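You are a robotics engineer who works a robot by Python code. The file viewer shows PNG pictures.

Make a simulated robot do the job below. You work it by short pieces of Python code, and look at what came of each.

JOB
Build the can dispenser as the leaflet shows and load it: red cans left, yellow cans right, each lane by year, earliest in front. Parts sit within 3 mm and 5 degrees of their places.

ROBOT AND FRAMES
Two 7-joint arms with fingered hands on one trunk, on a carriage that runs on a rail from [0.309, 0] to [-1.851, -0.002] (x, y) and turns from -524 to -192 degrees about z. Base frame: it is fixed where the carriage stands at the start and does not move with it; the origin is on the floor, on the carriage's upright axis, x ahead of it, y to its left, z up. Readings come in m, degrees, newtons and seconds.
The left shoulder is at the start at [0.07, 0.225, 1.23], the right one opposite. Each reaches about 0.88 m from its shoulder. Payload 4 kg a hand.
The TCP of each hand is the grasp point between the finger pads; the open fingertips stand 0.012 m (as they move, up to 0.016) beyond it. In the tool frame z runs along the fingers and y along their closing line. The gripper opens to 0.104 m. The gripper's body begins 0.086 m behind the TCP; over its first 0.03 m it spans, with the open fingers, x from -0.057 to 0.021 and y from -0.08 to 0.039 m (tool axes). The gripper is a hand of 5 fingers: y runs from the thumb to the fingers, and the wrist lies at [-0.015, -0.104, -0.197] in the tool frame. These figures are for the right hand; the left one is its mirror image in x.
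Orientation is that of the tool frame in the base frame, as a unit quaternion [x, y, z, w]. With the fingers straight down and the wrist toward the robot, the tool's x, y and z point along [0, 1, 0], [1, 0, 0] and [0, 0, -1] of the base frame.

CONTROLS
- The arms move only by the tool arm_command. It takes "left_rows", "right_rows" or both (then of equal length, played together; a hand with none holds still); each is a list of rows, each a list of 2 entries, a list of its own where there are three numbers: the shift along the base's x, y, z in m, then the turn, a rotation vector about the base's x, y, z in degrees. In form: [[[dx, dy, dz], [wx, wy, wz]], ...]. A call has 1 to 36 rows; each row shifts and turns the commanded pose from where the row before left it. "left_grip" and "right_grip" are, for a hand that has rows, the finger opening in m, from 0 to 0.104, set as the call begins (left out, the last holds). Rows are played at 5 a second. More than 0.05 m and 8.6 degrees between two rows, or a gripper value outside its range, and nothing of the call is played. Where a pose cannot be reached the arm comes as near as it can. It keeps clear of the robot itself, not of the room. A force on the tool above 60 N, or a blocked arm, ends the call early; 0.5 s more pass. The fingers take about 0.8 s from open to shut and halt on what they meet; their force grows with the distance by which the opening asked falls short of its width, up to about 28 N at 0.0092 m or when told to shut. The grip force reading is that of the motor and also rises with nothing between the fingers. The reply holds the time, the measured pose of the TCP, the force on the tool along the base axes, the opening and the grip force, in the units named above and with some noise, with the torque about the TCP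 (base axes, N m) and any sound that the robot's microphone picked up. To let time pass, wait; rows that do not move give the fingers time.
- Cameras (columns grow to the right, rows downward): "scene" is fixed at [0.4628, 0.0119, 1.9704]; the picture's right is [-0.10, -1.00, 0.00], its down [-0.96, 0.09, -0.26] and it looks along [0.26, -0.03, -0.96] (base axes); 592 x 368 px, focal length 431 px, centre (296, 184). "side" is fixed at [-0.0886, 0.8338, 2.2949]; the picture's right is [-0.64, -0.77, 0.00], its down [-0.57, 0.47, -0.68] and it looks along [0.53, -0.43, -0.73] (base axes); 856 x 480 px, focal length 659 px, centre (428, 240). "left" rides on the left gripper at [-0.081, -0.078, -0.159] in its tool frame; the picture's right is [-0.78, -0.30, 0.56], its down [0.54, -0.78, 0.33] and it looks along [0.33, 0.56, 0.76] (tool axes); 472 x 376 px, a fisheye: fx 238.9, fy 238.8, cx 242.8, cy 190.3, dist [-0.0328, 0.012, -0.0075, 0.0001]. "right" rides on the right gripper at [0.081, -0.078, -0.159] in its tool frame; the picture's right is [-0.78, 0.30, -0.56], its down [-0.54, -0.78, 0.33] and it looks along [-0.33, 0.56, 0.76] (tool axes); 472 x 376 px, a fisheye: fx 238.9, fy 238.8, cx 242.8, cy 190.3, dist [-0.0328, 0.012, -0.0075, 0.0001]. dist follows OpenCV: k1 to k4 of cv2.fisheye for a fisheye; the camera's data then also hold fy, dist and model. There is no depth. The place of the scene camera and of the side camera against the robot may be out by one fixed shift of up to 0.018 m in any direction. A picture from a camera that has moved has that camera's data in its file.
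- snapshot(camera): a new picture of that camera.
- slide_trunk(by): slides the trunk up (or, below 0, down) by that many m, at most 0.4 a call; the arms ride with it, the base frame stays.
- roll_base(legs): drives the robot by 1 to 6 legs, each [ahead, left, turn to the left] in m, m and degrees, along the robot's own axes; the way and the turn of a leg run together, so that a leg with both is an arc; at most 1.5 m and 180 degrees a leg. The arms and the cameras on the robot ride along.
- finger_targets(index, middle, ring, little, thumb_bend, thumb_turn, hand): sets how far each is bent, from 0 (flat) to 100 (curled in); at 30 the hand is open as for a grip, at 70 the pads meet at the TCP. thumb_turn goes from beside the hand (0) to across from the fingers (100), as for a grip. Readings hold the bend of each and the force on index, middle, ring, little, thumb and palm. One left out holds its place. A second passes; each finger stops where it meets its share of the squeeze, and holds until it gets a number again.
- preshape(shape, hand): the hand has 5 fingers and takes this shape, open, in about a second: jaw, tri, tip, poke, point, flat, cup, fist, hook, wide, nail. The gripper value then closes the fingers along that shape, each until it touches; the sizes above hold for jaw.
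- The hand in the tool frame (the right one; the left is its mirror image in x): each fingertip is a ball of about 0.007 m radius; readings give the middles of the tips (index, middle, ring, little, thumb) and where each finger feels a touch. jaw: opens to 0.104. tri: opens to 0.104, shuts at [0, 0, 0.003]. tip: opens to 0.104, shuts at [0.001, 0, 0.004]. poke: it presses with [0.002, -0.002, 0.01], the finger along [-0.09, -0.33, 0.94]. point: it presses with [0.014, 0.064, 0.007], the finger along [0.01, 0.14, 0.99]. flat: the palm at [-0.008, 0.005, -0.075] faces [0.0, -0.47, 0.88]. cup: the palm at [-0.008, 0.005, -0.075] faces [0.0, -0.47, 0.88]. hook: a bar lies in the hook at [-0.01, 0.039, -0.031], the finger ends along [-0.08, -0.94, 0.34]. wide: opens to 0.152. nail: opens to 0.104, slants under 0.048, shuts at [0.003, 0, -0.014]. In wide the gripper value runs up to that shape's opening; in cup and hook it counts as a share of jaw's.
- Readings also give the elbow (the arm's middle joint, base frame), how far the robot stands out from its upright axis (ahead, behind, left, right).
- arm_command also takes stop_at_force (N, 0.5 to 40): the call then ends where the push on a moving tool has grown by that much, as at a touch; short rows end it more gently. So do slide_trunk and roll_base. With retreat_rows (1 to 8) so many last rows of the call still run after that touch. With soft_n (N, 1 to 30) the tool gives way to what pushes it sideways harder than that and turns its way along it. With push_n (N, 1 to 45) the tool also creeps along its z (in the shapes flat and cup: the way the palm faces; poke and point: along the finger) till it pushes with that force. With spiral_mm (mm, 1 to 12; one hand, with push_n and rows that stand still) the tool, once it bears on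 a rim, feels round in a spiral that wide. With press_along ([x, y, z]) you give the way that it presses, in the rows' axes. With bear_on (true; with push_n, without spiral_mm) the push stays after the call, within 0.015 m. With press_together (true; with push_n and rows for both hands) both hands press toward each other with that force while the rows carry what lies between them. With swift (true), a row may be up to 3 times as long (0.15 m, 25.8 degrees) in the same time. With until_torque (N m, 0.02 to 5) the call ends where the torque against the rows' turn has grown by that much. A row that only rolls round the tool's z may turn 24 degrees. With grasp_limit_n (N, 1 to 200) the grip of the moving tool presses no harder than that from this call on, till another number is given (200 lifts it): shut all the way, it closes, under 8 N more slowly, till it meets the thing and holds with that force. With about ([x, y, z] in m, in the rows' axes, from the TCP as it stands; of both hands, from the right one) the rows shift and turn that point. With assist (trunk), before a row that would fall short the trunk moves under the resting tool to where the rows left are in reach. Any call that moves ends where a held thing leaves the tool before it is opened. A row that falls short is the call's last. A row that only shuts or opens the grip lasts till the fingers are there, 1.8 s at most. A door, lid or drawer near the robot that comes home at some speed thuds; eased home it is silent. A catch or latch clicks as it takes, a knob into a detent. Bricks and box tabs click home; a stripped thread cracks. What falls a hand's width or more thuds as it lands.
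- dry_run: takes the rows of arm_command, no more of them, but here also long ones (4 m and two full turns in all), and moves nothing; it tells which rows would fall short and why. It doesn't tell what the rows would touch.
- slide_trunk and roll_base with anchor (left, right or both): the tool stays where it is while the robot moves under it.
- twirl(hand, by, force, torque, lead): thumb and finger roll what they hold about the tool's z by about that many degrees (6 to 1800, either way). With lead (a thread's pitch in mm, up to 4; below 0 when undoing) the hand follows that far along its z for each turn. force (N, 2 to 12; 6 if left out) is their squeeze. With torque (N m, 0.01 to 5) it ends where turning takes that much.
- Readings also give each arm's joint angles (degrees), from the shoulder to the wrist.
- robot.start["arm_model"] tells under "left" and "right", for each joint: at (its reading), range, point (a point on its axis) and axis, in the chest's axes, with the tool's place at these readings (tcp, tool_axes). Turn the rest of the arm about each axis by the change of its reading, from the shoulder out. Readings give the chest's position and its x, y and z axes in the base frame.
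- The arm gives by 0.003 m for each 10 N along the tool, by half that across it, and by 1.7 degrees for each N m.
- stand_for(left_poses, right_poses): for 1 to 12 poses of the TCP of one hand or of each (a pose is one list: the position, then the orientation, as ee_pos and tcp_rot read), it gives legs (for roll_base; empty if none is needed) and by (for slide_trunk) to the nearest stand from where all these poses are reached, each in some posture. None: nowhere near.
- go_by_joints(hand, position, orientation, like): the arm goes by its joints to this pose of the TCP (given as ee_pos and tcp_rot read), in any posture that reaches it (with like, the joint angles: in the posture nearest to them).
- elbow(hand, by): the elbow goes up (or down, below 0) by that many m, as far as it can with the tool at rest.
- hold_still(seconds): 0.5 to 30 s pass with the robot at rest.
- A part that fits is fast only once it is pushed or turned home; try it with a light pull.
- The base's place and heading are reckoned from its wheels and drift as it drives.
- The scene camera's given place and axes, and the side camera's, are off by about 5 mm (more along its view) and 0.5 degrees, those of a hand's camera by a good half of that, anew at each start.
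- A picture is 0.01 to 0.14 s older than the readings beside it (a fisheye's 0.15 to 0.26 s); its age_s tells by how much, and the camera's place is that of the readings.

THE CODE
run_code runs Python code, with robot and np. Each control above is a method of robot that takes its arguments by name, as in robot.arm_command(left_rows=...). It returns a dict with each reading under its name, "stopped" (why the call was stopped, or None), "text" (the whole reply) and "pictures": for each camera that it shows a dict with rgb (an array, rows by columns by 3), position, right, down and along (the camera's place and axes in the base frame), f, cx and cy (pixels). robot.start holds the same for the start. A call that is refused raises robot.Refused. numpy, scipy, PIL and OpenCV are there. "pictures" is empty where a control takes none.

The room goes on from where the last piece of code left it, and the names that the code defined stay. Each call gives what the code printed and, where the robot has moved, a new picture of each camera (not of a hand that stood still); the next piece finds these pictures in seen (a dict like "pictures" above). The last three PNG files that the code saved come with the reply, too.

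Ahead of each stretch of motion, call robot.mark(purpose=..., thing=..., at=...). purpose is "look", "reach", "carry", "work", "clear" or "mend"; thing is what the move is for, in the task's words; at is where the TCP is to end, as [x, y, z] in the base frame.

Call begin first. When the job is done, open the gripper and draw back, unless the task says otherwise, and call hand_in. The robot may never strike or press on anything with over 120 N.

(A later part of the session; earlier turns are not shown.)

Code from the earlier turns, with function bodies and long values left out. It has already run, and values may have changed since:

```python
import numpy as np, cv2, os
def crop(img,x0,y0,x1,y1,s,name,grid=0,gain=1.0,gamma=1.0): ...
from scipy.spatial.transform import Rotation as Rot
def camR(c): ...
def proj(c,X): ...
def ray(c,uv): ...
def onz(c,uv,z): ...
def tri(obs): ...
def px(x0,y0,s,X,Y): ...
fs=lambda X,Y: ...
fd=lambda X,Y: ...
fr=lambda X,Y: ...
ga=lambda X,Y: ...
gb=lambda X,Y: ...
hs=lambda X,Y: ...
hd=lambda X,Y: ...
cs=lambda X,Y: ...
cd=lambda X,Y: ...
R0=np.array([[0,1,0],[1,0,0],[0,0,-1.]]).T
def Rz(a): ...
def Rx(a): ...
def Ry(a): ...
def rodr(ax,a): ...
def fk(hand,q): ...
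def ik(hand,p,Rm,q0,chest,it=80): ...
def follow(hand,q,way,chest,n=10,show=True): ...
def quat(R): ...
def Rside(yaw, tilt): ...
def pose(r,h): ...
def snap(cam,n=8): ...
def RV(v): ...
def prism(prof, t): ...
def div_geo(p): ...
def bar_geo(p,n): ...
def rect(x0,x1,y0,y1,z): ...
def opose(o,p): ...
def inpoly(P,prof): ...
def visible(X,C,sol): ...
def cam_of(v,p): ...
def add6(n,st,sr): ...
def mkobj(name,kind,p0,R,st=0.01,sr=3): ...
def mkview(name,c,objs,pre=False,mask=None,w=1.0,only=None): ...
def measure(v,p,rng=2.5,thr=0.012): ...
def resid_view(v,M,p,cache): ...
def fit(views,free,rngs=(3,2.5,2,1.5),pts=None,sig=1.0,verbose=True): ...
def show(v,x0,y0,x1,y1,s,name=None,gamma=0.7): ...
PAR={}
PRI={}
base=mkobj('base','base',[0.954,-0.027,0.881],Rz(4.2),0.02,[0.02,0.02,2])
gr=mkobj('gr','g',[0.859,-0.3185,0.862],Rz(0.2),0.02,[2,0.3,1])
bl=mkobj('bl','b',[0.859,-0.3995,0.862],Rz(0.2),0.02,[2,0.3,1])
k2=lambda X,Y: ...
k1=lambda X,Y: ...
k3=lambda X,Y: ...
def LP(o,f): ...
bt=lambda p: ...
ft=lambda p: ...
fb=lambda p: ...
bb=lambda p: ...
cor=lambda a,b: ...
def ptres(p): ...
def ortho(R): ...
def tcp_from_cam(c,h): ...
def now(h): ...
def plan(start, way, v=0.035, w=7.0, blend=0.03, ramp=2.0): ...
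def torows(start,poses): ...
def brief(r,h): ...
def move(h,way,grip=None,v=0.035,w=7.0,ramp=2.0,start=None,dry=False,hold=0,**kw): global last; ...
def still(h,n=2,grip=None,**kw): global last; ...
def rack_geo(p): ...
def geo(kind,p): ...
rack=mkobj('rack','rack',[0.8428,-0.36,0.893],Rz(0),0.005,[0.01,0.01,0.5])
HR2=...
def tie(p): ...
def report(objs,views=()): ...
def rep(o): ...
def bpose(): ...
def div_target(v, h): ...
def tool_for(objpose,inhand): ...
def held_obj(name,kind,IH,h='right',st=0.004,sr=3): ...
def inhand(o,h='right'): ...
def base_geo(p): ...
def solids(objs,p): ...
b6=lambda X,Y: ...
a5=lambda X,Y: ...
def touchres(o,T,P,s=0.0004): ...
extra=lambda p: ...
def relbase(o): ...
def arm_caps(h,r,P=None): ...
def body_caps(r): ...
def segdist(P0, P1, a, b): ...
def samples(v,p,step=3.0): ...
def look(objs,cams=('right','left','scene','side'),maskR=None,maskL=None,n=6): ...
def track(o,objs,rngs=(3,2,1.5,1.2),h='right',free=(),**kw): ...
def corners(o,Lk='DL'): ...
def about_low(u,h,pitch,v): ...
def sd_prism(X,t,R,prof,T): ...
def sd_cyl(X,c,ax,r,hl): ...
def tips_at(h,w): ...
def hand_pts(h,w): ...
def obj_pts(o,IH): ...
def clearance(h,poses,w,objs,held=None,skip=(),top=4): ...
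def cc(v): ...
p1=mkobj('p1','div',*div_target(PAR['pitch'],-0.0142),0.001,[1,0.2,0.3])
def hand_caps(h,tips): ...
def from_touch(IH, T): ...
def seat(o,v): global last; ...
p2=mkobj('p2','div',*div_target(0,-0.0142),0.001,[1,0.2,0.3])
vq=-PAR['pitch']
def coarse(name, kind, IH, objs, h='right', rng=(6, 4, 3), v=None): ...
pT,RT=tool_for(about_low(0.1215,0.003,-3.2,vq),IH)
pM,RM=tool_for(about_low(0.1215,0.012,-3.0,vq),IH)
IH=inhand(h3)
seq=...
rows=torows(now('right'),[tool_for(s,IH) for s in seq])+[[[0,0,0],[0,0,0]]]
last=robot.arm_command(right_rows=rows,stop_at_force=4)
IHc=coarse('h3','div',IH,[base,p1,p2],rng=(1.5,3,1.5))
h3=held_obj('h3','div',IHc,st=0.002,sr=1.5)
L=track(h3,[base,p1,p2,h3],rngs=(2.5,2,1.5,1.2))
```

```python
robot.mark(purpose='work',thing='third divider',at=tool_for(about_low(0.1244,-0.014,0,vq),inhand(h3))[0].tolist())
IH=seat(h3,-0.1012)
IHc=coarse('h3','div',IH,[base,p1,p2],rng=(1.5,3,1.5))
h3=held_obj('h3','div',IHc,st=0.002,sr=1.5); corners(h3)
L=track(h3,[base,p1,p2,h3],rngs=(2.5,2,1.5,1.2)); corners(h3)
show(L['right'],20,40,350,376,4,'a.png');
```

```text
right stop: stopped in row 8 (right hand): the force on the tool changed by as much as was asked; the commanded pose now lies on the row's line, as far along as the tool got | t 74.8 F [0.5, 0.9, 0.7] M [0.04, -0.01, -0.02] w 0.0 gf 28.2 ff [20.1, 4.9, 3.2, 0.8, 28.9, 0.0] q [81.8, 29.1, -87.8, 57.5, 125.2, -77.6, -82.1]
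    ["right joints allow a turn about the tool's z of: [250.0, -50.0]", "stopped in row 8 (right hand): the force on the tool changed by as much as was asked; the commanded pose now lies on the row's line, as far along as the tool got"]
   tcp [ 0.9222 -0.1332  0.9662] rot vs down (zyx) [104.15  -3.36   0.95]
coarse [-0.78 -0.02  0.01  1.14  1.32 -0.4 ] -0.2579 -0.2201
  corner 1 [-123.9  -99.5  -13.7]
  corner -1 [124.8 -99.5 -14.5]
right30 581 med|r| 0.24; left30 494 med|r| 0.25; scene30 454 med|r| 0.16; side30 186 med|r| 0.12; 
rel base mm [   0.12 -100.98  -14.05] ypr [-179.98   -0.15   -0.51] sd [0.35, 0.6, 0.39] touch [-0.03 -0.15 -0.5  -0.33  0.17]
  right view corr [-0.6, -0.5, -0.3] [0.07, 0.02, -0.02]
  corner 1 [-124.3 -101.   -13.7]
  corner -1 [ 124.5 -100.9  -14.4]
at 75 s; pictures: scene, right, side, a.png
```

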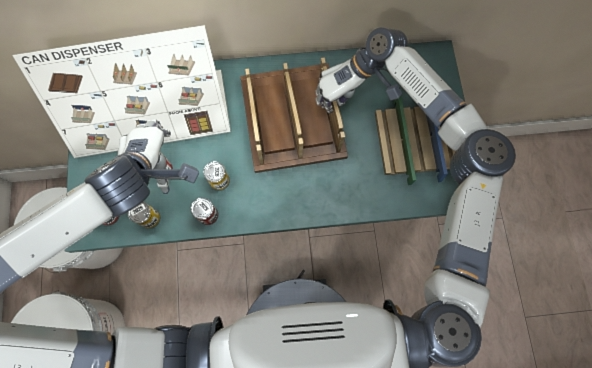

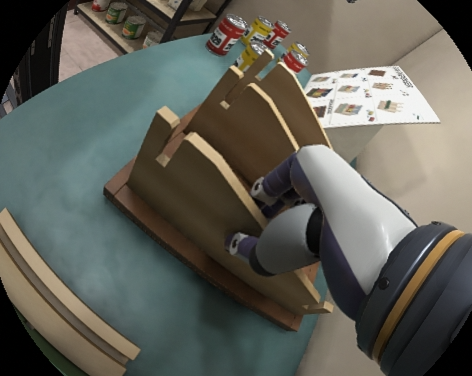

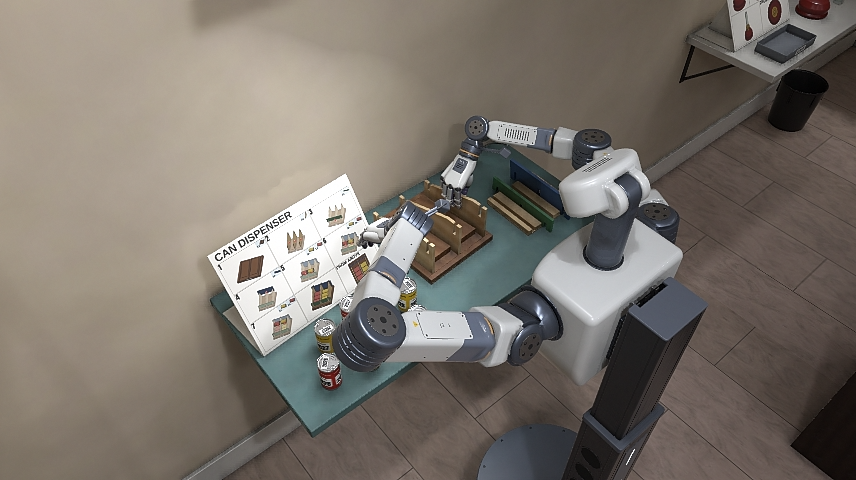

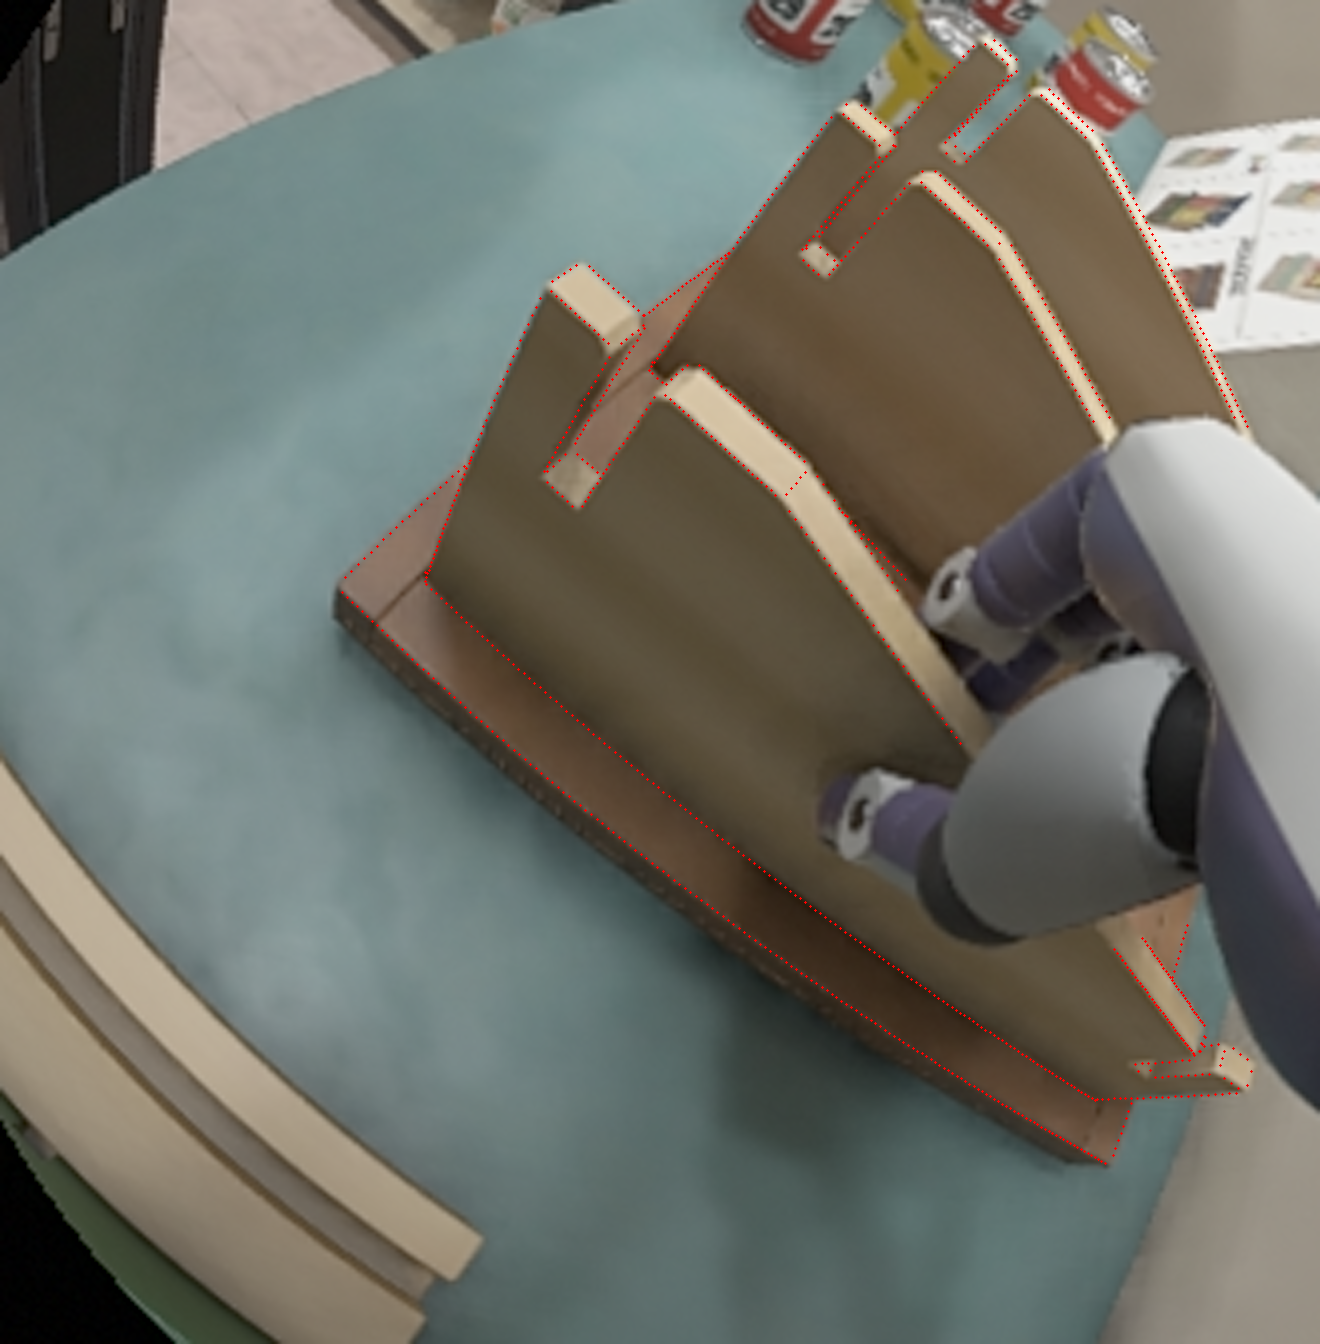

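```python
p3=mkobj('p3','div',*div_target(-PAR['pitch'],-0.0142),0.001,[1,0.2,0.3])
Rg=Rz(97)@R0; tg_,_=opose(gr,PAR); GG=np.array([tg_[0]+0.030,tg_[1]+0.001,0.9115])
p,R=now('right')
way=[(p+[0,0,0.06],R),(np.array([0.90,-0.20,1.045]),Rz(100)@R0),(GG+[0,0.004,0.085],Rg),(GG+[0,0,0.045],Rg)]
pl=plan((p,R),way+[(GG,Rg)],0.03,8.0); print(len(pl)); cl=clearance('right',pl,0.024,[p1,p2,p3,base,bl,gr,rack],top=5); print(cl)
if cl[0][0]>2:
    robot.mark(purpose='clear',thing='third divider',at=(p+[0,0,0.06]).tolist())
    still('right',2,grip=0.024)
    robot.mark(purpose='reach',thing='green front bar',at=GG.tolist())
    move('right',way,v=0.03,w=8.0,hold=1)
    L=look([base,p1,p2,p3,gr,bl,rack],maskR=HR2)
    fit(list(L.values()),['p1','p2','p3','bl','gr',L['right']['name'],L['left']['name']],rngs=(3,2,1.5)); print(relbase(p1),relbase(p2),relbase(p3)); rep(bl); rep(gr); n=L['right']['name']; print([PAR[n+'.'+k]*1e3 for k in 'xyz'])
    show(L['right'],20,40,350,376,4,'a.png');
```

```text
14
[(5.0, 'rack', 'middle2', 13), (6.1, 'p3', 'thumb2', 0), (7.3, 'gr', 'thumb2', 13), (11.0, 'bl', 'thumb0', 12), (21.7, 'table', 'middle2', 13)]
right stop: None | t 76.2 F [0.4, -0.4, -0.2] M [0.01, 0.0, 0.01] w 0.0264 gf 0.0 ff [0.0, 0.0, 0.1, 0.1, 0.0, 0.1] q [81.7, 29.1, -87.8, 57.6, 125.2, -77.6, -82.1]
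    ["right joints allow a turn about the tool's z of: [250.0, -50.0]"]
   tcp [ 0.9216 -0.1326  0.9649] rot vs down (zyx) [104.22  -3.35   0.89]
right stop: None | t 79.4 F [0.2, -0.3, 0.7] M [0.01, 0.02, 0.03] w 0.0264 gf 0.1 ff [0.1, 0.1, 0.1, 0.1, 0.0, 0.0] q [80.0, 53.8, -87.3, 69.8, 123.8, -79.3, -87.3]
    ["right joints allow a turn about the tool's z of: [230.0, -100.0]"]
   tcp [ 0.8701 -0.3197  0.9569] rot vs down (zyx) [97.11 -0.07  0.11]
right31 1023 med|r| 0.24; left31 529 med|r| 0.24; scene31 681 med|r| 0.16; side31 329 med|r| 0.11; 
(array([ 0.0003,  0.1023, -0.0151]), array([-179.9862,    0.0714,   -0.4527])) (array([ 0.0007,  0.    , -0.0147]), array([-179.9406,    0.0068,   -0.116 ])) (array([ 0.0005, -0.1015, -0.0147]), array([-179.9698,    0.0401,   -0.1496]))
bl [ 0.8404 -0.4003  0.8809] ypr [-0.02 -0.   -9.09] sd mm [0.44, 0.32, 0.54] deg [0.24, 0.05, 0.07]
gr [ 0.8402 -0.319   0.8811] ypr [-0.    0.   -0.02] sd mm [0.42, 0.32, 0.51] deg [0.27, 0.05, 0.11]
[np.float64(0.45877036691581624), np.float64(-0.6395627343072194), np.float64(1.2152507216667794)]
at 79 s; pictures: scene, right, side, a.png
```

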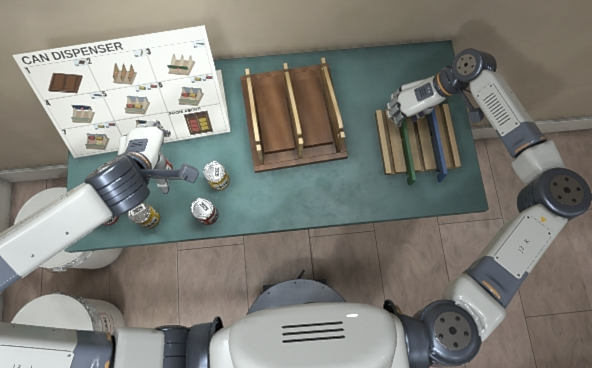

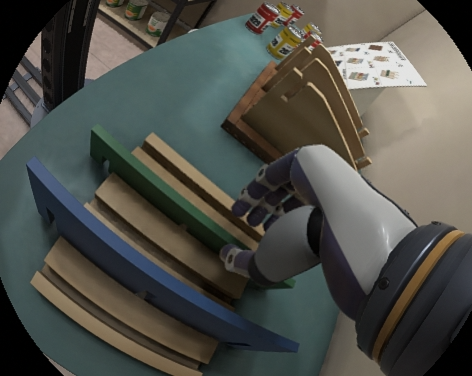

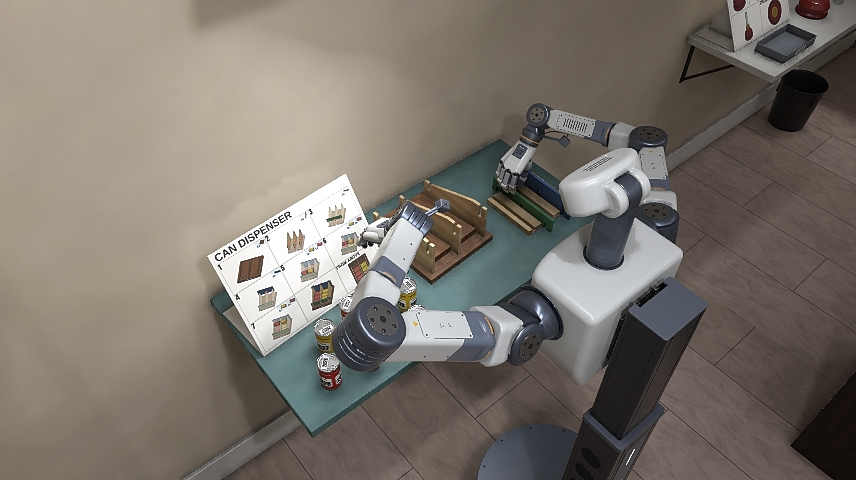

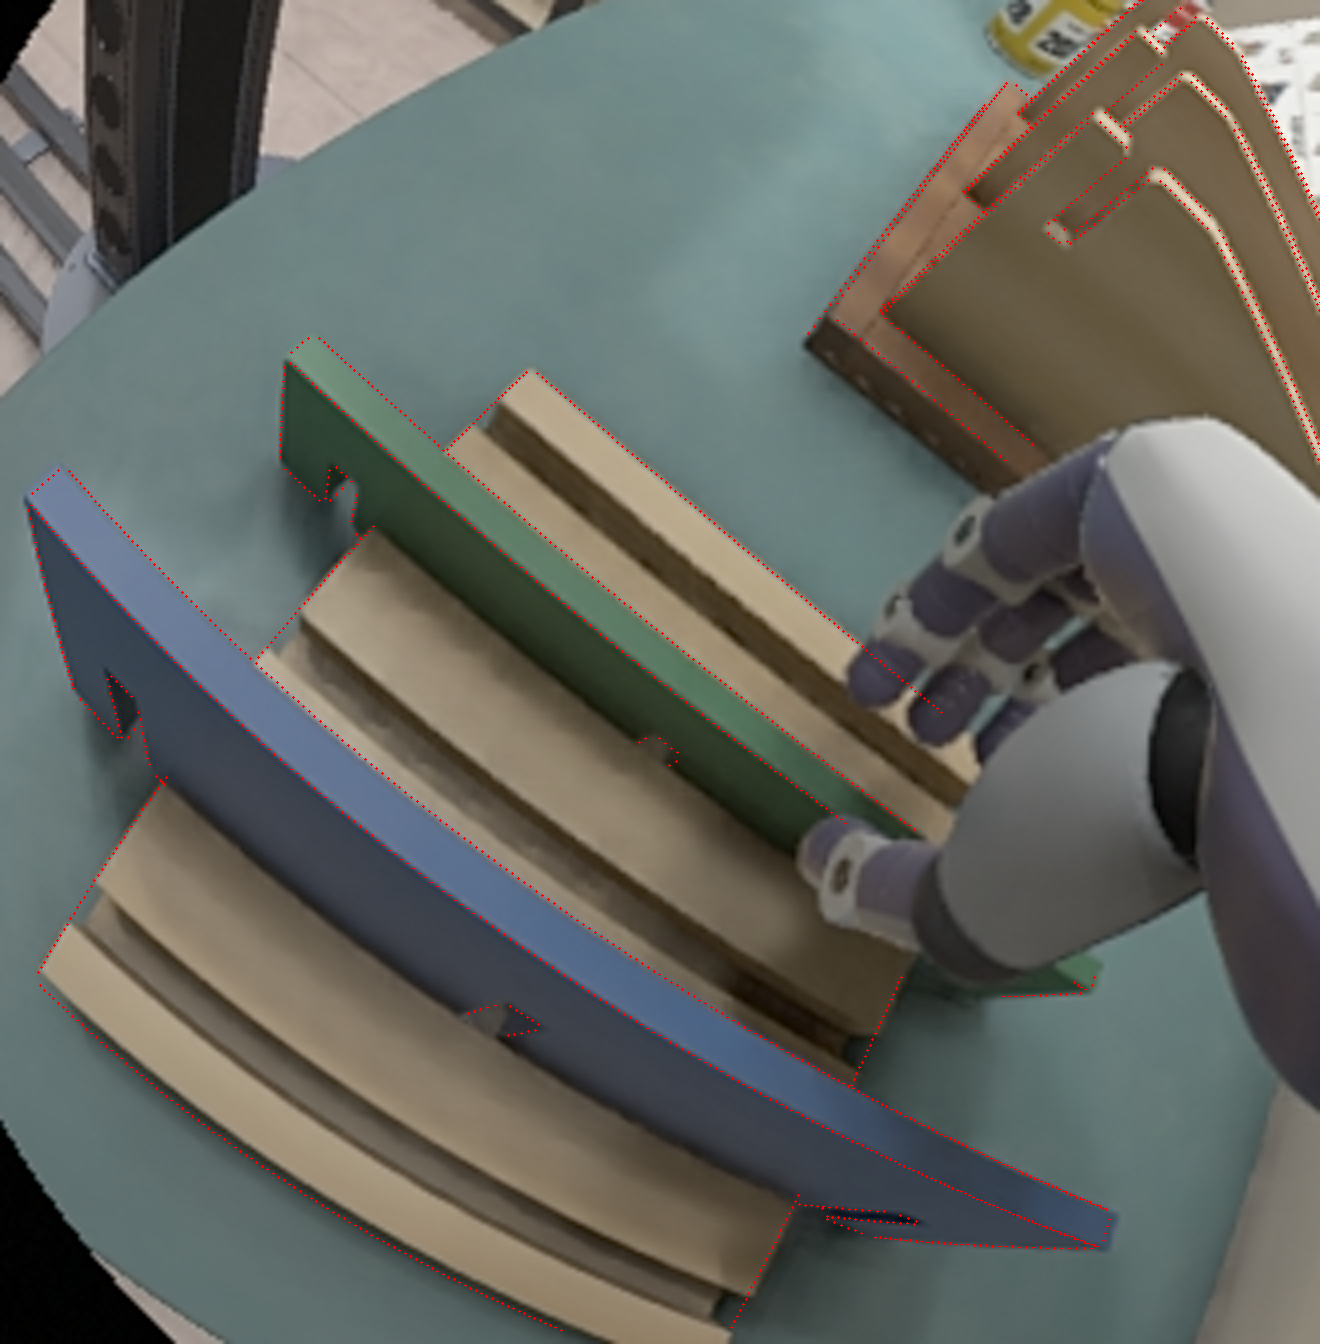

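```python
Lg=L
for k in ('gL','gH','gd','bL','bH','bd'): PRI[k]=(PAR[k],0.001)
fit([L['right'],L['scene'],L['side']],['bl','gr','gL','gH','gd','bL','bH','bd',L['right']['name']],rngs=(2,1.5,1.2)); print({k:round(PAR[k]*1e3,1) for k in ('gL','gH','gd','bL','bH','bd')}); rep(gr); rep(bl)
GGc=np.array([0.870,-0.3175,0.9112])
robot.mark(purpose='reach',thing='green front bar',at=GGc.tolist())
move('right',[(GGc,Rg)],v=0.018,ramp=1.5)
if abs(last['right_contact_force'][2])<3:
    still('right',11,grip=0.0)
    print(last['right_fingertips'],last.get('right_touch'))
```

```text
right31 1020 med|r| 0.22; scene31 668 med|r| 0.15; side31 325 med|r| 0.12; 
{'gL': np.float64(248.9), 'gH': np.float64(49.6), 'gd': np.float64(24.4), 'bL': np.float64(249.3), 'bH': np.float64(84.5), 'bd': np.float64(44.2)}
gr [ 0.8402 -0.3189  0.8811] ypr [-0.    0.   -0.01] sd mm [0.46, 0.34, 0.95] deg [0.28, 0.05, 0.11]
bl [ 0.8404 -0.4001  0.8809] ypr [-0.03 -0.   -9.04] sd mm [0.46, 0.33, 0.73] deg [0.25, 0.05, 0.06]
right stop: None | t 80.7 F [0.4, 0.2, 2.9] M [0.03, 0.01, 0.01] w 0.0264 gf 0.0 ff [2.6, 0.0, 0.0, 0.1, 0.0, 0.1] q [76.8, 52.3, -89.6, 67.5, 124.6, -75.4, -91.0]
    ["right joints allow a turn about the tool's z of: [230.0, -100.0]"]
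   tcp [ 0.87   -0.317   0.9132] rot vs down (zyx) [97.06 -0.18  0.12]
right stop: None | t 83.1 F [1.0, 0.3, 3.8] M [-0.01, 0.02, 0.08] w 0.0016 gf 27.9 ff [18.2, 6.4, 4.4, 0.0, 27.5, 0.0] q [76.9, 52.2, -89.6, 67.3, 124.5, -75.5, -91.1]
    ["right joints allow a turn about the tool's z of: [230.0, -100.0]"]
   tcp [ 0.8704 -0.3186  0.9137] rot vs down (zyx) [97.05 -0.13 -0.02]
[[0.0047, 0.0078, 0.0043], [-0.0122, 0.0057, 0.0034], [-0.0278, 0.0039, 0.0005], [-0.0432, 0.0043, -0.0129], [0.0003, -0.0113, 0.0032]] [[0.0051, 0.004, 0.0051], [-0.0113, 0.0006, 0.003], [-0.0264, -0.0009, -0.0004], None, [0.0009, -0.0057, 0.0039]]
at 83 s; pictures: scene, right, side
```

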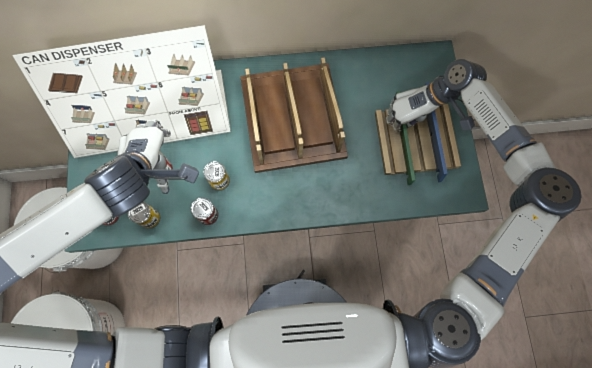

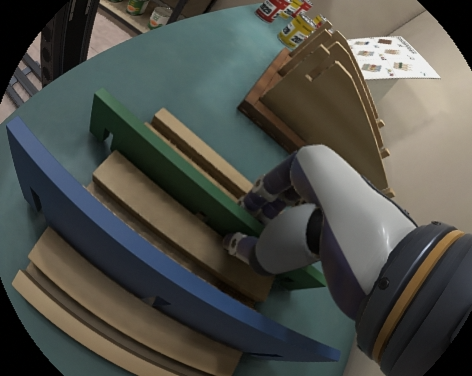

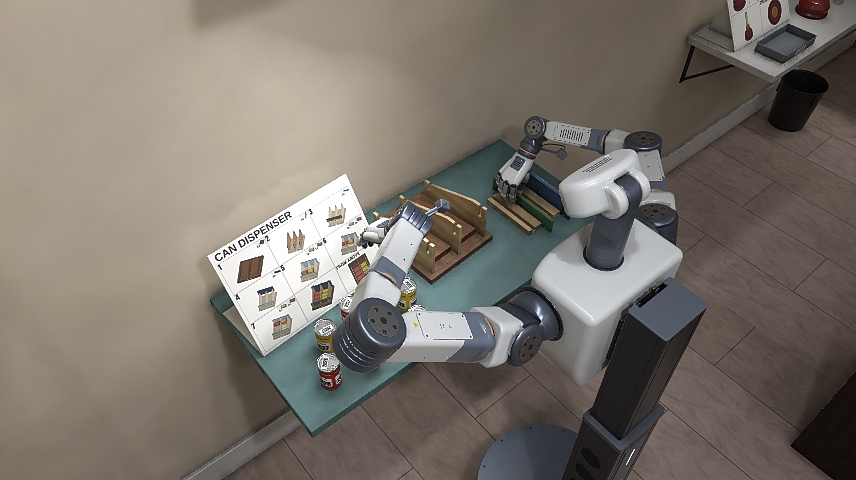

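```python
def bar_target(u,h,v=0.0):
    tb,Rb=bpose(); return tb+Rb@[u,v,h],Rb@Rz(-90)
uG=PAR['DL']/2-PAR['SF']; uB=-(PAR['DL']/2-PAR['SB']); print(uG,uB)
IH=from_touch(inhand(gr),last['right_touch']); print(IH[0],Rot.from_matrix(IH[1]@(Rz(90)@R0)).as_euler('ZYX',degrees=True))
pH,RH=tool_for(bar_target(uG,0.075),IH); print(pH,Rot.from_matrix(RH@R0.T).as_euler('ZYX',degrees=True))
p,R=now('right')
way=[(p+[0,0.002,0.10],R),(np.array([0.92,-0.26,1.05]),Rz(78)@R0),(pH+[-0.01,-0.01,0.04],Rz(3)@RH),(pH,RH)]
pl=plan((p,R),way,0.03,7.0); print(len(pl)); cl=clearance('right',pl[2:],0.009,[p1,p2,p3,base,bl],held=obj_pts(gr,IH),top=5); print(cl)
move('right',way,v=0.03,w=7,hold=2,dry=True)
```

```text
0.10523009535498659 -0.10449772438004533
[0.0299 0.0033 0.0326] [8.8833 0.0075 0.1446]
[ 1.0438 -0.055   1.0063] [12.6638 -0.1409 -0.0304]
19
[(7.5, 'p3', 'held', 7), (11.9, 'p2', 'held', 9), (17.8, 'p1', 'held', 16), (31.0, 'bl', 'thumb1', 0), (51.3, 'leaflet', 'held', 16)]
21 every row is in reach
right fingertips at the last pose, as now bent (base frame): [[1.048, -0.047, 1.0], [1.051, -0.063, 1.001], [1.053, -0.079, 1.004], [1.056, -0.094, 1.016], [1.032, -0.054, 1.001]]
at 83 s; pictures: scene, side
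```

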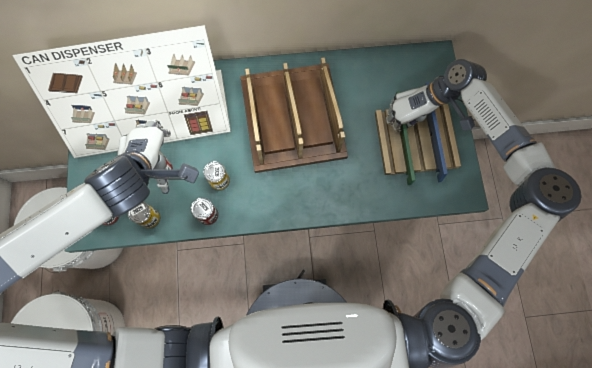

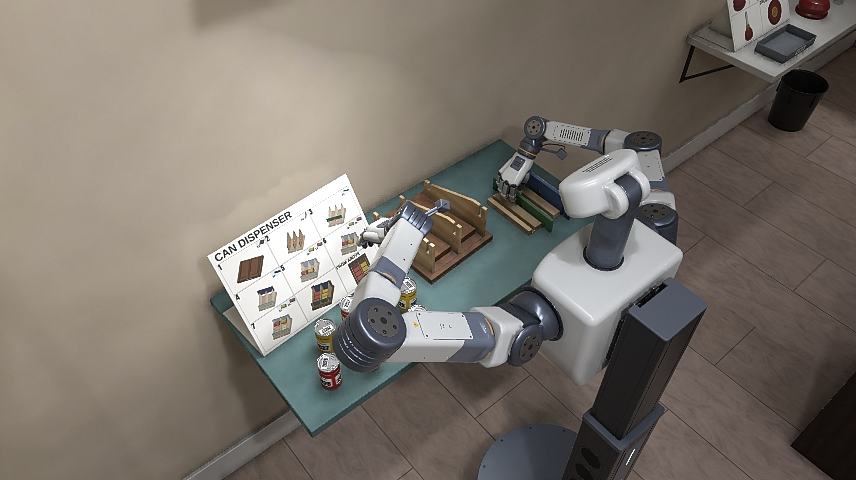

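```python
way=[(p+[0,0.002,0.115],R),(np.array([0.925,-0.265,1.075]),Rz(78)@R0),(pH+[-0.008,-0.01,0.055],Rz(3)@RH),(pH,RH)]
pl=plan((p,R),way,0.03,7.0); cl=clearance('right',pl[2:],0.009,[p1,p2,p3,base,bl],held=obj_pts(gr,IH),top=4); print(cl)
robot.mark(purpose='carry',thing='green front bar',at=(pH-[0,0,0.067]).tolist())
move('right',way,v=0.03,w=7,hold=2)
print(last.get('right_touch'))
IH=from_touch(IH,last['right_touch'])
DV=[base,p1,p2,p3]
IHc=coarse('hg','g',IH,DV,rng=(9,4.5,3))
hg=held_obj('hg','g',IHc,st=0.003,sr=2); print(relbase(hg))
L=track(hg,DV+[hg],rngs=(3,2,1.5,1.2)); corners(hg,'gL')
show(L['right'],20,40,350,376,4,'a.png'); show(L['left'],270,0,472,210,6,'b.png');
```

```text
[(17.3, 'p2', 'held', 17), (17.4, 'p3', 'held', 17), (17.8, 'p1', 'held', 17), (31.5, 'bl', 'thumb1', 0)]
right stop: None | t 87.6 F [0.6, -0.4, -0.1] M [-0.03, 0.02, 0.02] w 0.0008 gf 28.6 ff [17.3, 6.5, 4.3, 0.1, 28.2, 0.1] q [97.0, 14.8, -109.7, 62.0, 79.4, -47.8, 43.6]
    ["right joints allow a turn about the tool's z of: [70.0, -60.0]"]
   tcp [ 1.0428 -0.0537  1.0031] rot vs down (zyx) [12.58 -0.04 -0.15]
[[0.0068, 0.0034, 0.0036], [-0.0109, 0.0009, 0.0034], [-0.0268, -0.0019, 0.0005], None, [0.0, -0.0057, 0.0026]]
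coarse [ 1.73 -1.44 -0.05  1.06  0.66 -0.59] -0.2284 -0.1941
(array([0.1042, 0.0015, 0.0713]), array([-90.0819,  -1.8273,  -1.5698]))
right33 765 med|r| 0.22; left33 609 med|r| 0.24; scene33 476 med|r| 0.17; side33 257 med|r| 0.12; 
rel base mm [103.46   1.96  72.62] ypr [-90.45  -2.42  -1.68] sd [0.3, 0.3, 0.43] touch [-0.64 -0.24 -0.52 -0.46]
  right view corr [-0.6, -0.1, 1.2] [0.1, -0.01, -0.02]
  corner 1 [ 102.5 -122.4   77.9]
  corner -1 [104.4 126.3  67.4]
at 88 s; pictures: scene, right, side, a.png, b.png
```

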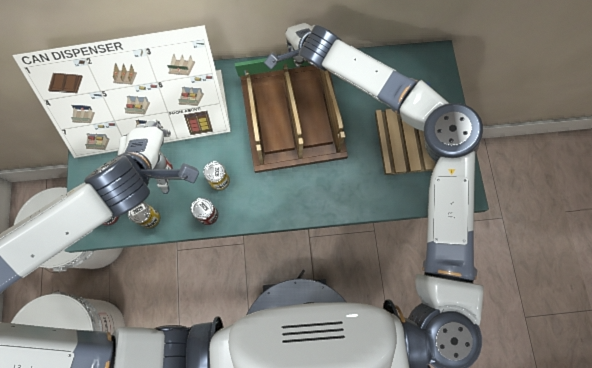

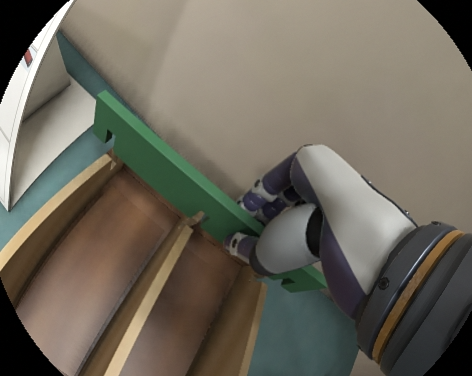

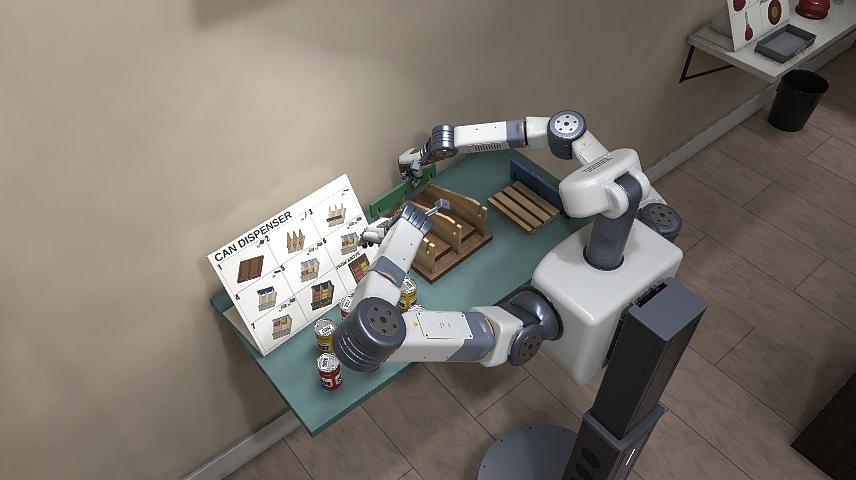

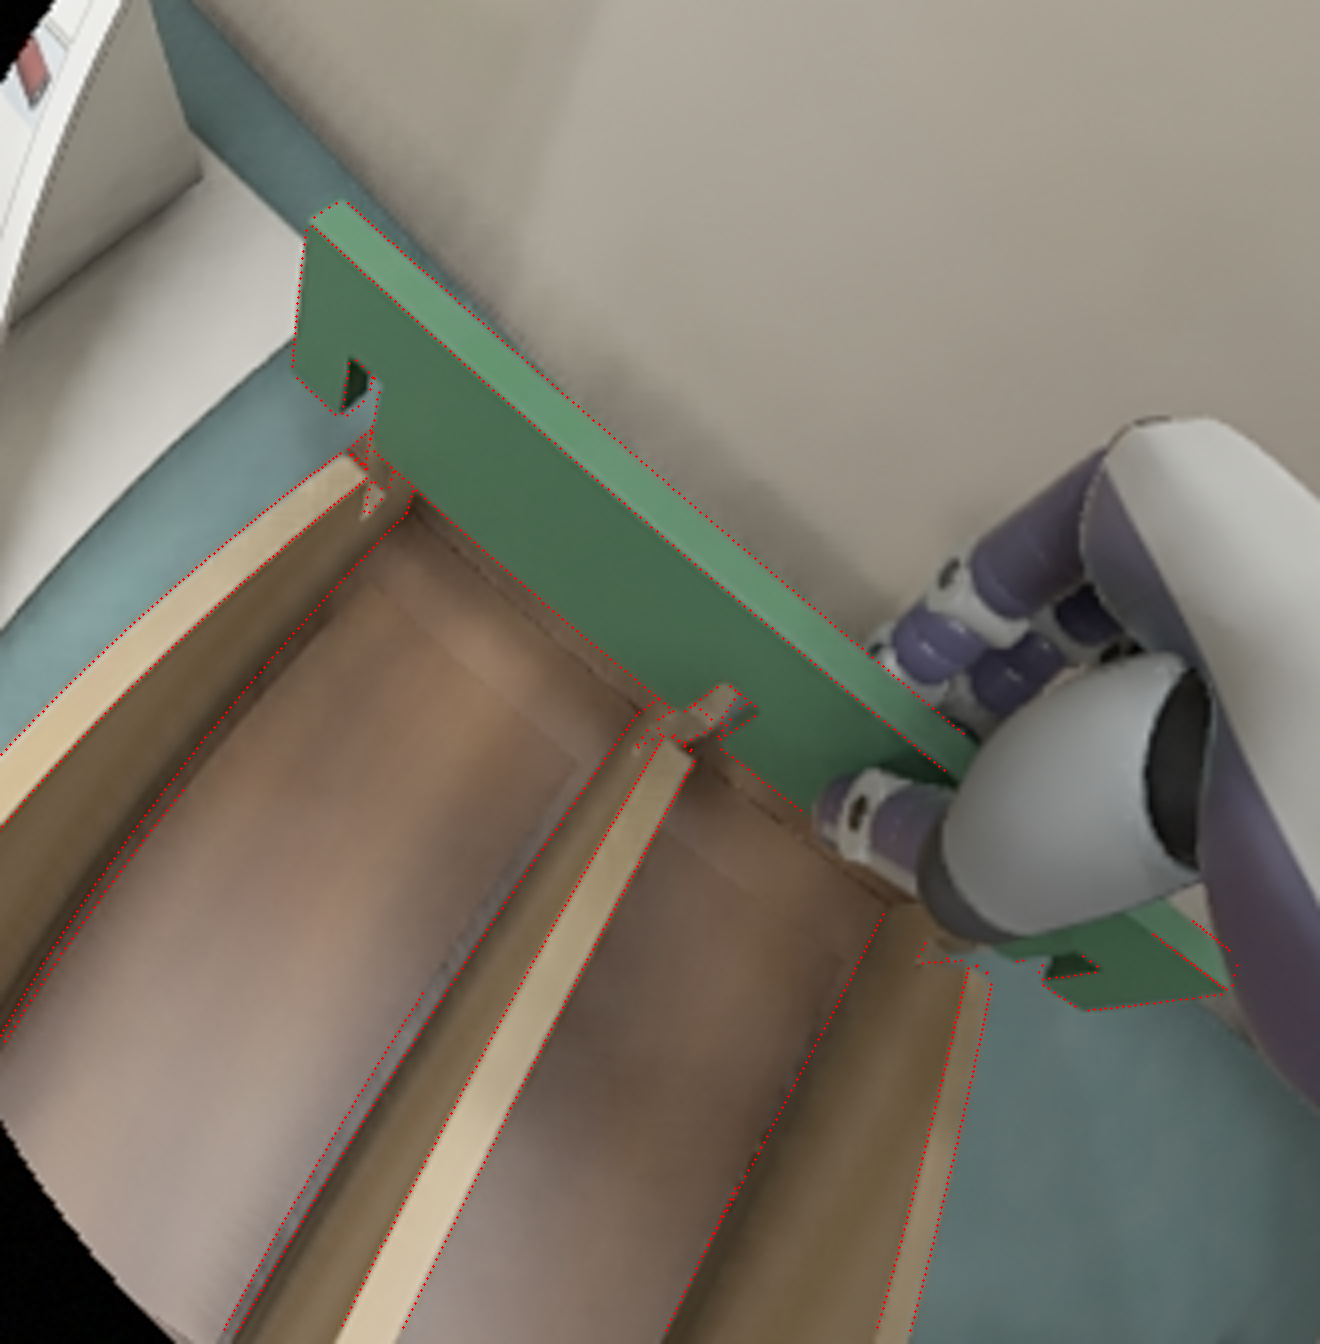

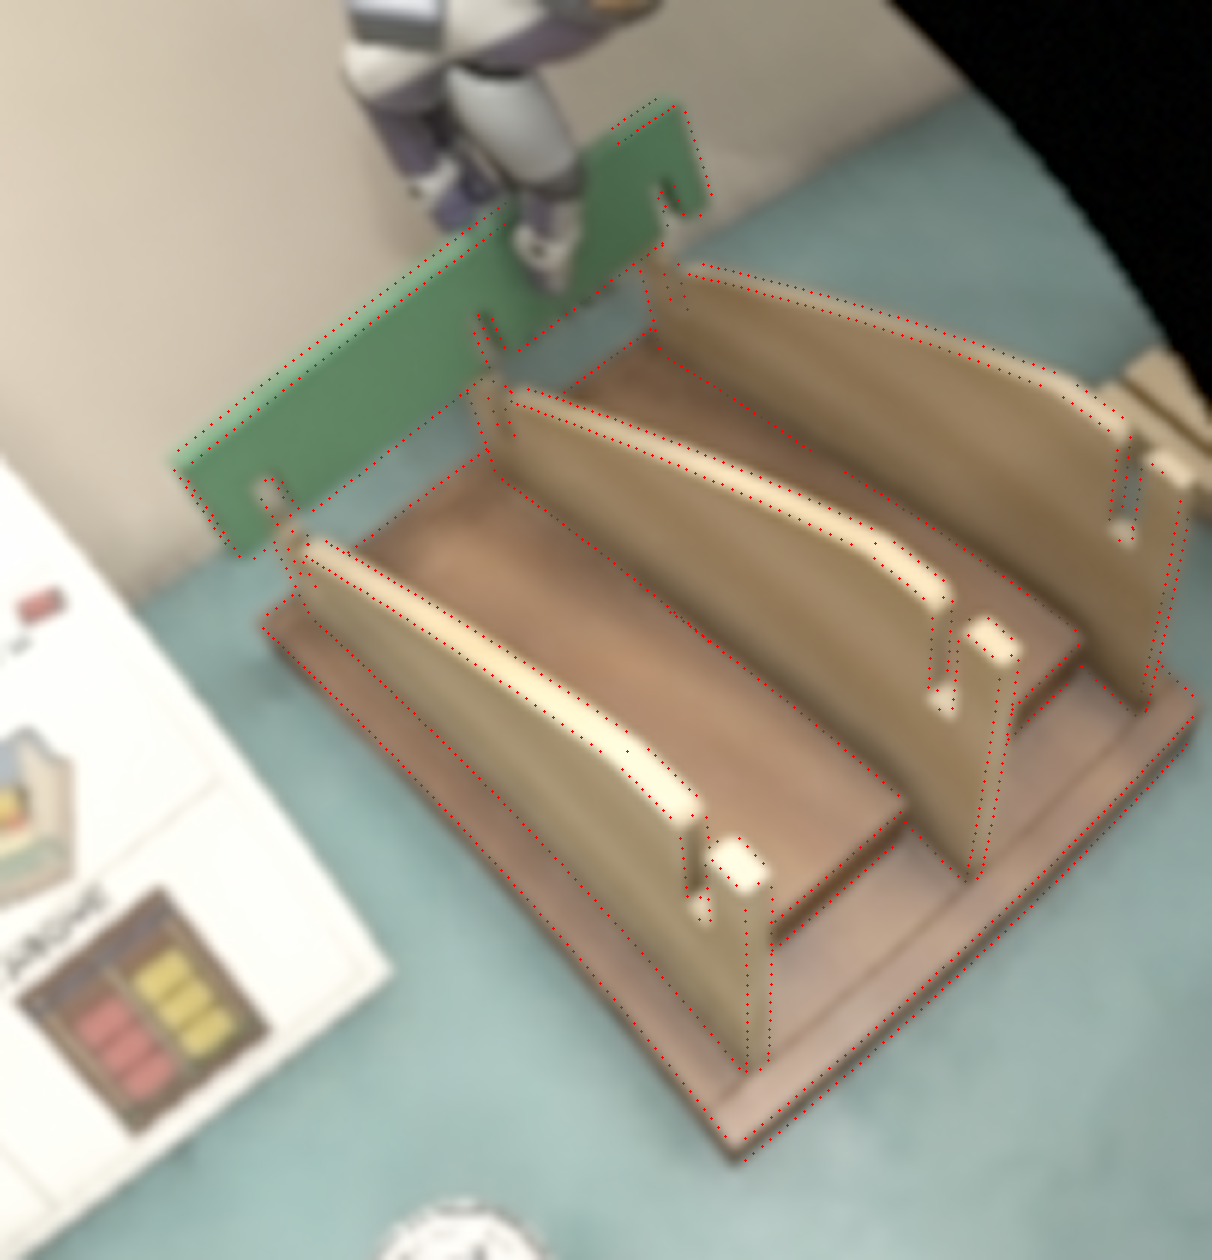

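```python
IH=inhand(hg); uG2=uG+0.0004
pT,RT=tool_for(bar_target(uG2,0.061),IH); pM,RM=tool_for(bar_target(uG2,0.067),IH)
robot.mark(purpose='carry',thing='green front bar',at=(pT-[0,0,0.053]).tolist())
move('right',[(pM,RM),(pT,RT)],v=0.006,w=2,ramp=1.2,hold=2); print(pT)
hg=held_obj('hg','g',IH,st=0.002,sr=1)
L=track(hg,DV+[hg],rngs=(3,2,1.5,1.2)); corners(hg,'gL')
show(L['right'],60,80,340,320,5,'a.png');
```

```text
right stop: None | t 88.9 F [0.3, -0.4, -1.5] M [-0.04, 0.0, -0.02] w 0.0013 gf 27.8 ff [16.6, 7.1, 4.8, 0.1, 28.5, 0.0] q [95.9, 16.5, -110.9, 63.4, 78.6, -43.1, 45.4]
    ["right joints allow a turn about the tool's z of: [70.0, -60.0]"]
   tcp [ 1.0448 -0.0568  0.9928] rot vs down (zyx) [12.82 -1.81  2.33]
[ 1.0445 -0.0568  0.9902]
right34 754 med|r| 0.23; left34 598 med|r| 0.23; scene34 462 med|r| 0.17; side34 252 med|r| 0.14; 
rel base mm [105.4   -0.08  61.4 ] ypr [-89.64   0.49  -0.29] sd [0.3, 0.33, 0.43] touch [-0.42 -0.05  0.3   0.17]
  right view corr [-0.7, -0.4, -1.6] [0.07, -0.01, 0.0]
  corner 1 [ 106.2 -124.5   60.3]
  corner -1 [104.6 124.4  62.5]
at 89 s; pictures: scene, right, side, a.png
```

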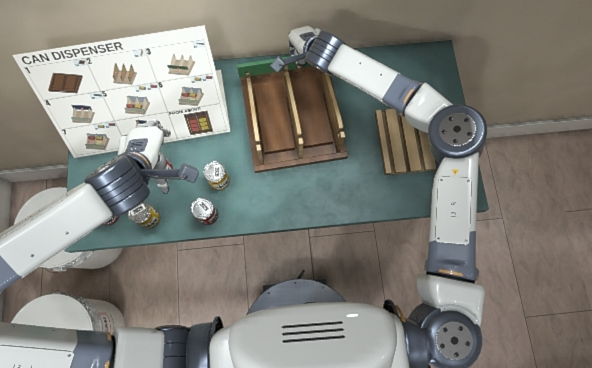

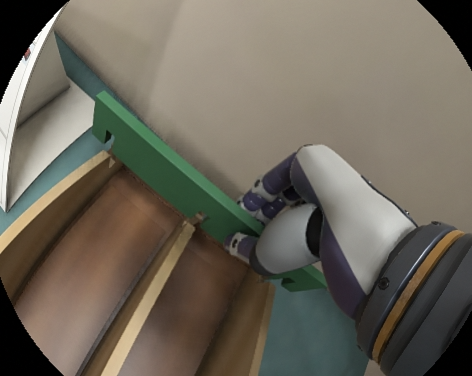

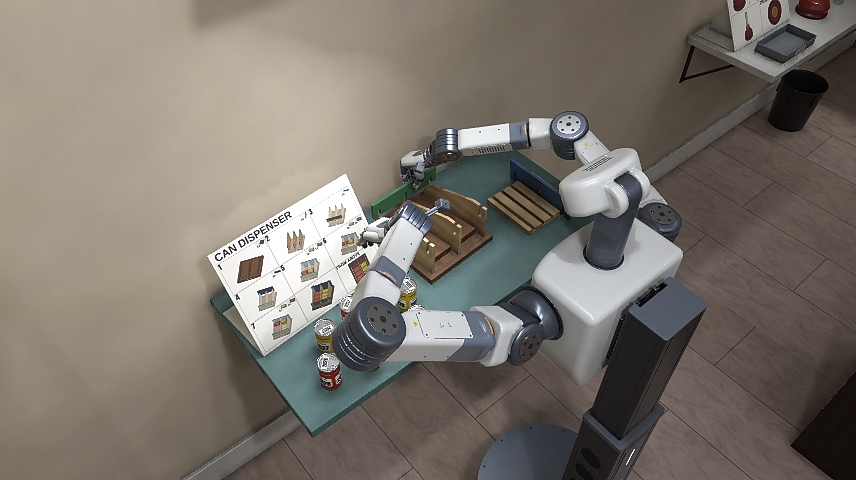

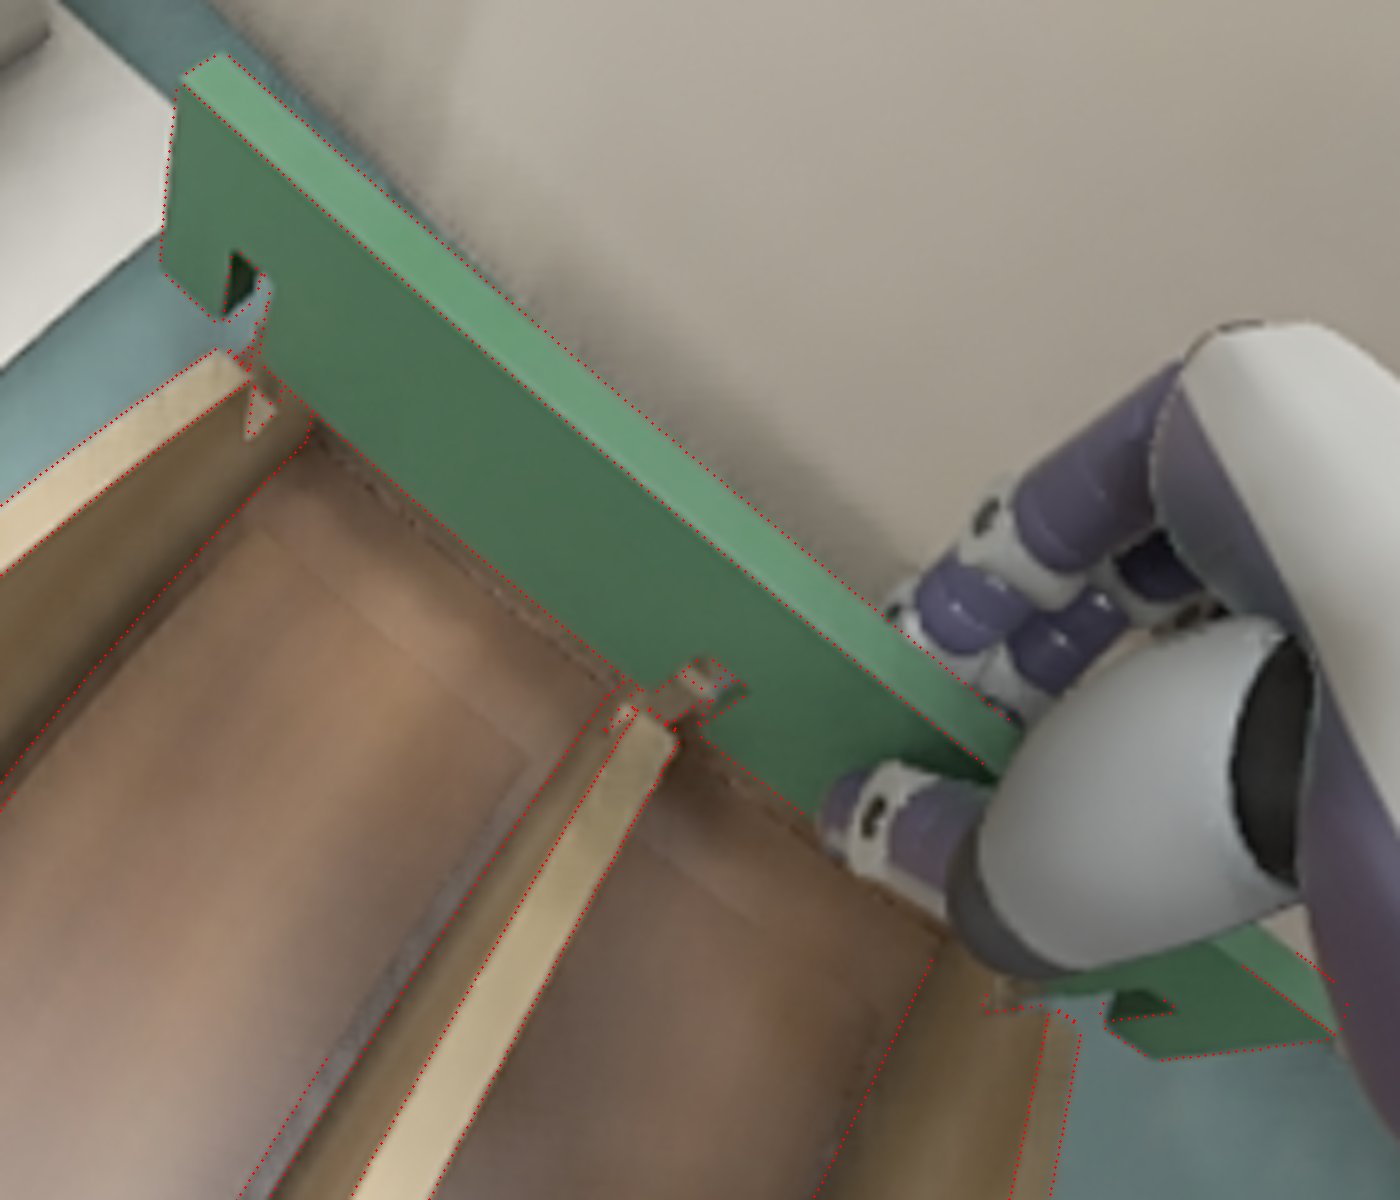

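```python
IH=inhand(hg)
print(clearance('right',[tool_for(bar_target(uG2,0.0075),IH)],0.026,DV,top=4))
seq=[bar_target(uG2,h) for h in np.r_[0.058,np.arange(0.054,0.021,-0.004)]]
robot.mark(purpose='work',thing='green front bar',at=tool_for(bar_target(uG2,0.0075),IH)[0].tolist())
rows=torows(now('right'),[tool_for(s,IH) for s in seq])+[[[0,0,0],[0,0,0]]]
last=robot.arm_command(right_rows=rows,stop_at_force=4); brief(last,'right')
IHc=coarse('hg','g',IH,DV,rng=(3,4.5,1.5))
hg=held_obj('hg','g',IHc,st=0.002,sr=1)
L=track(hg,DV+[hg],rngs=(2.5,2,1.5,1.2)); corners(hg,'gL')
show(L['right'],60,80,340,320,5,'a.png');
```

```text
[(10.8, 'p2', 'index2', 0), (21.2, 'p3', 'little2', 0), (27.9, 'base', 'thumb2', 0), (49.8, 'table', 'middle2', 0)]
right stop: stopped in row 11 (right hand): the force on the tool changed by as much as was asked; the commanded pose now lies on the row's line, as far along as the tool got | t 91.7 F [-0.8, -0.3, -0.2] M [-0.02, -0.01, -0.05] w 0.001 gf 27.9 ff [17.4, 5.7, 4.0, 0.0, 27.8, 0.0] q [92.7, 15.4, -111.7, 62.3, 74.0, -41.1, 48.8]
    ["right joints allow a turn about the tool's z of: [70.0, -60.0]", "stopped in row 11 (right hand): the force on the tool changed by as much as was asked; the commanded pose now lies on the row's line, as far along as the tool got"]
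   tcp [ 1.0447 -0.0546  0.9567] rot vs down (zyx) [12.34 -2.04  1.54]
coarse [ 0.18 -0.84  0.21  1.13  1.23 -0.48] -0.2135 -0.1836
right36 693 med|r| 0.20; left36 547 med|r| 0.26; scene36 428 med|r| 0.20; side36 216 med|r| 0.13; 
rel base mm [106.21   0.54  24.82] ypr [-90.37  -1.22  -0.06] sd [0.32, 0.52, 0.48] touch [-0.15 -1.03  0.27 -0.8 ]
  right view corr [-0.4, -1.2, -0.8] [-0.0, 0.0, -0.09]
  corner 1 [ 105.4 -123.9   27.5]
  corner -1 [107.  125.   22.2]
at 92 s; pictures: scene, right, side, a.png
```

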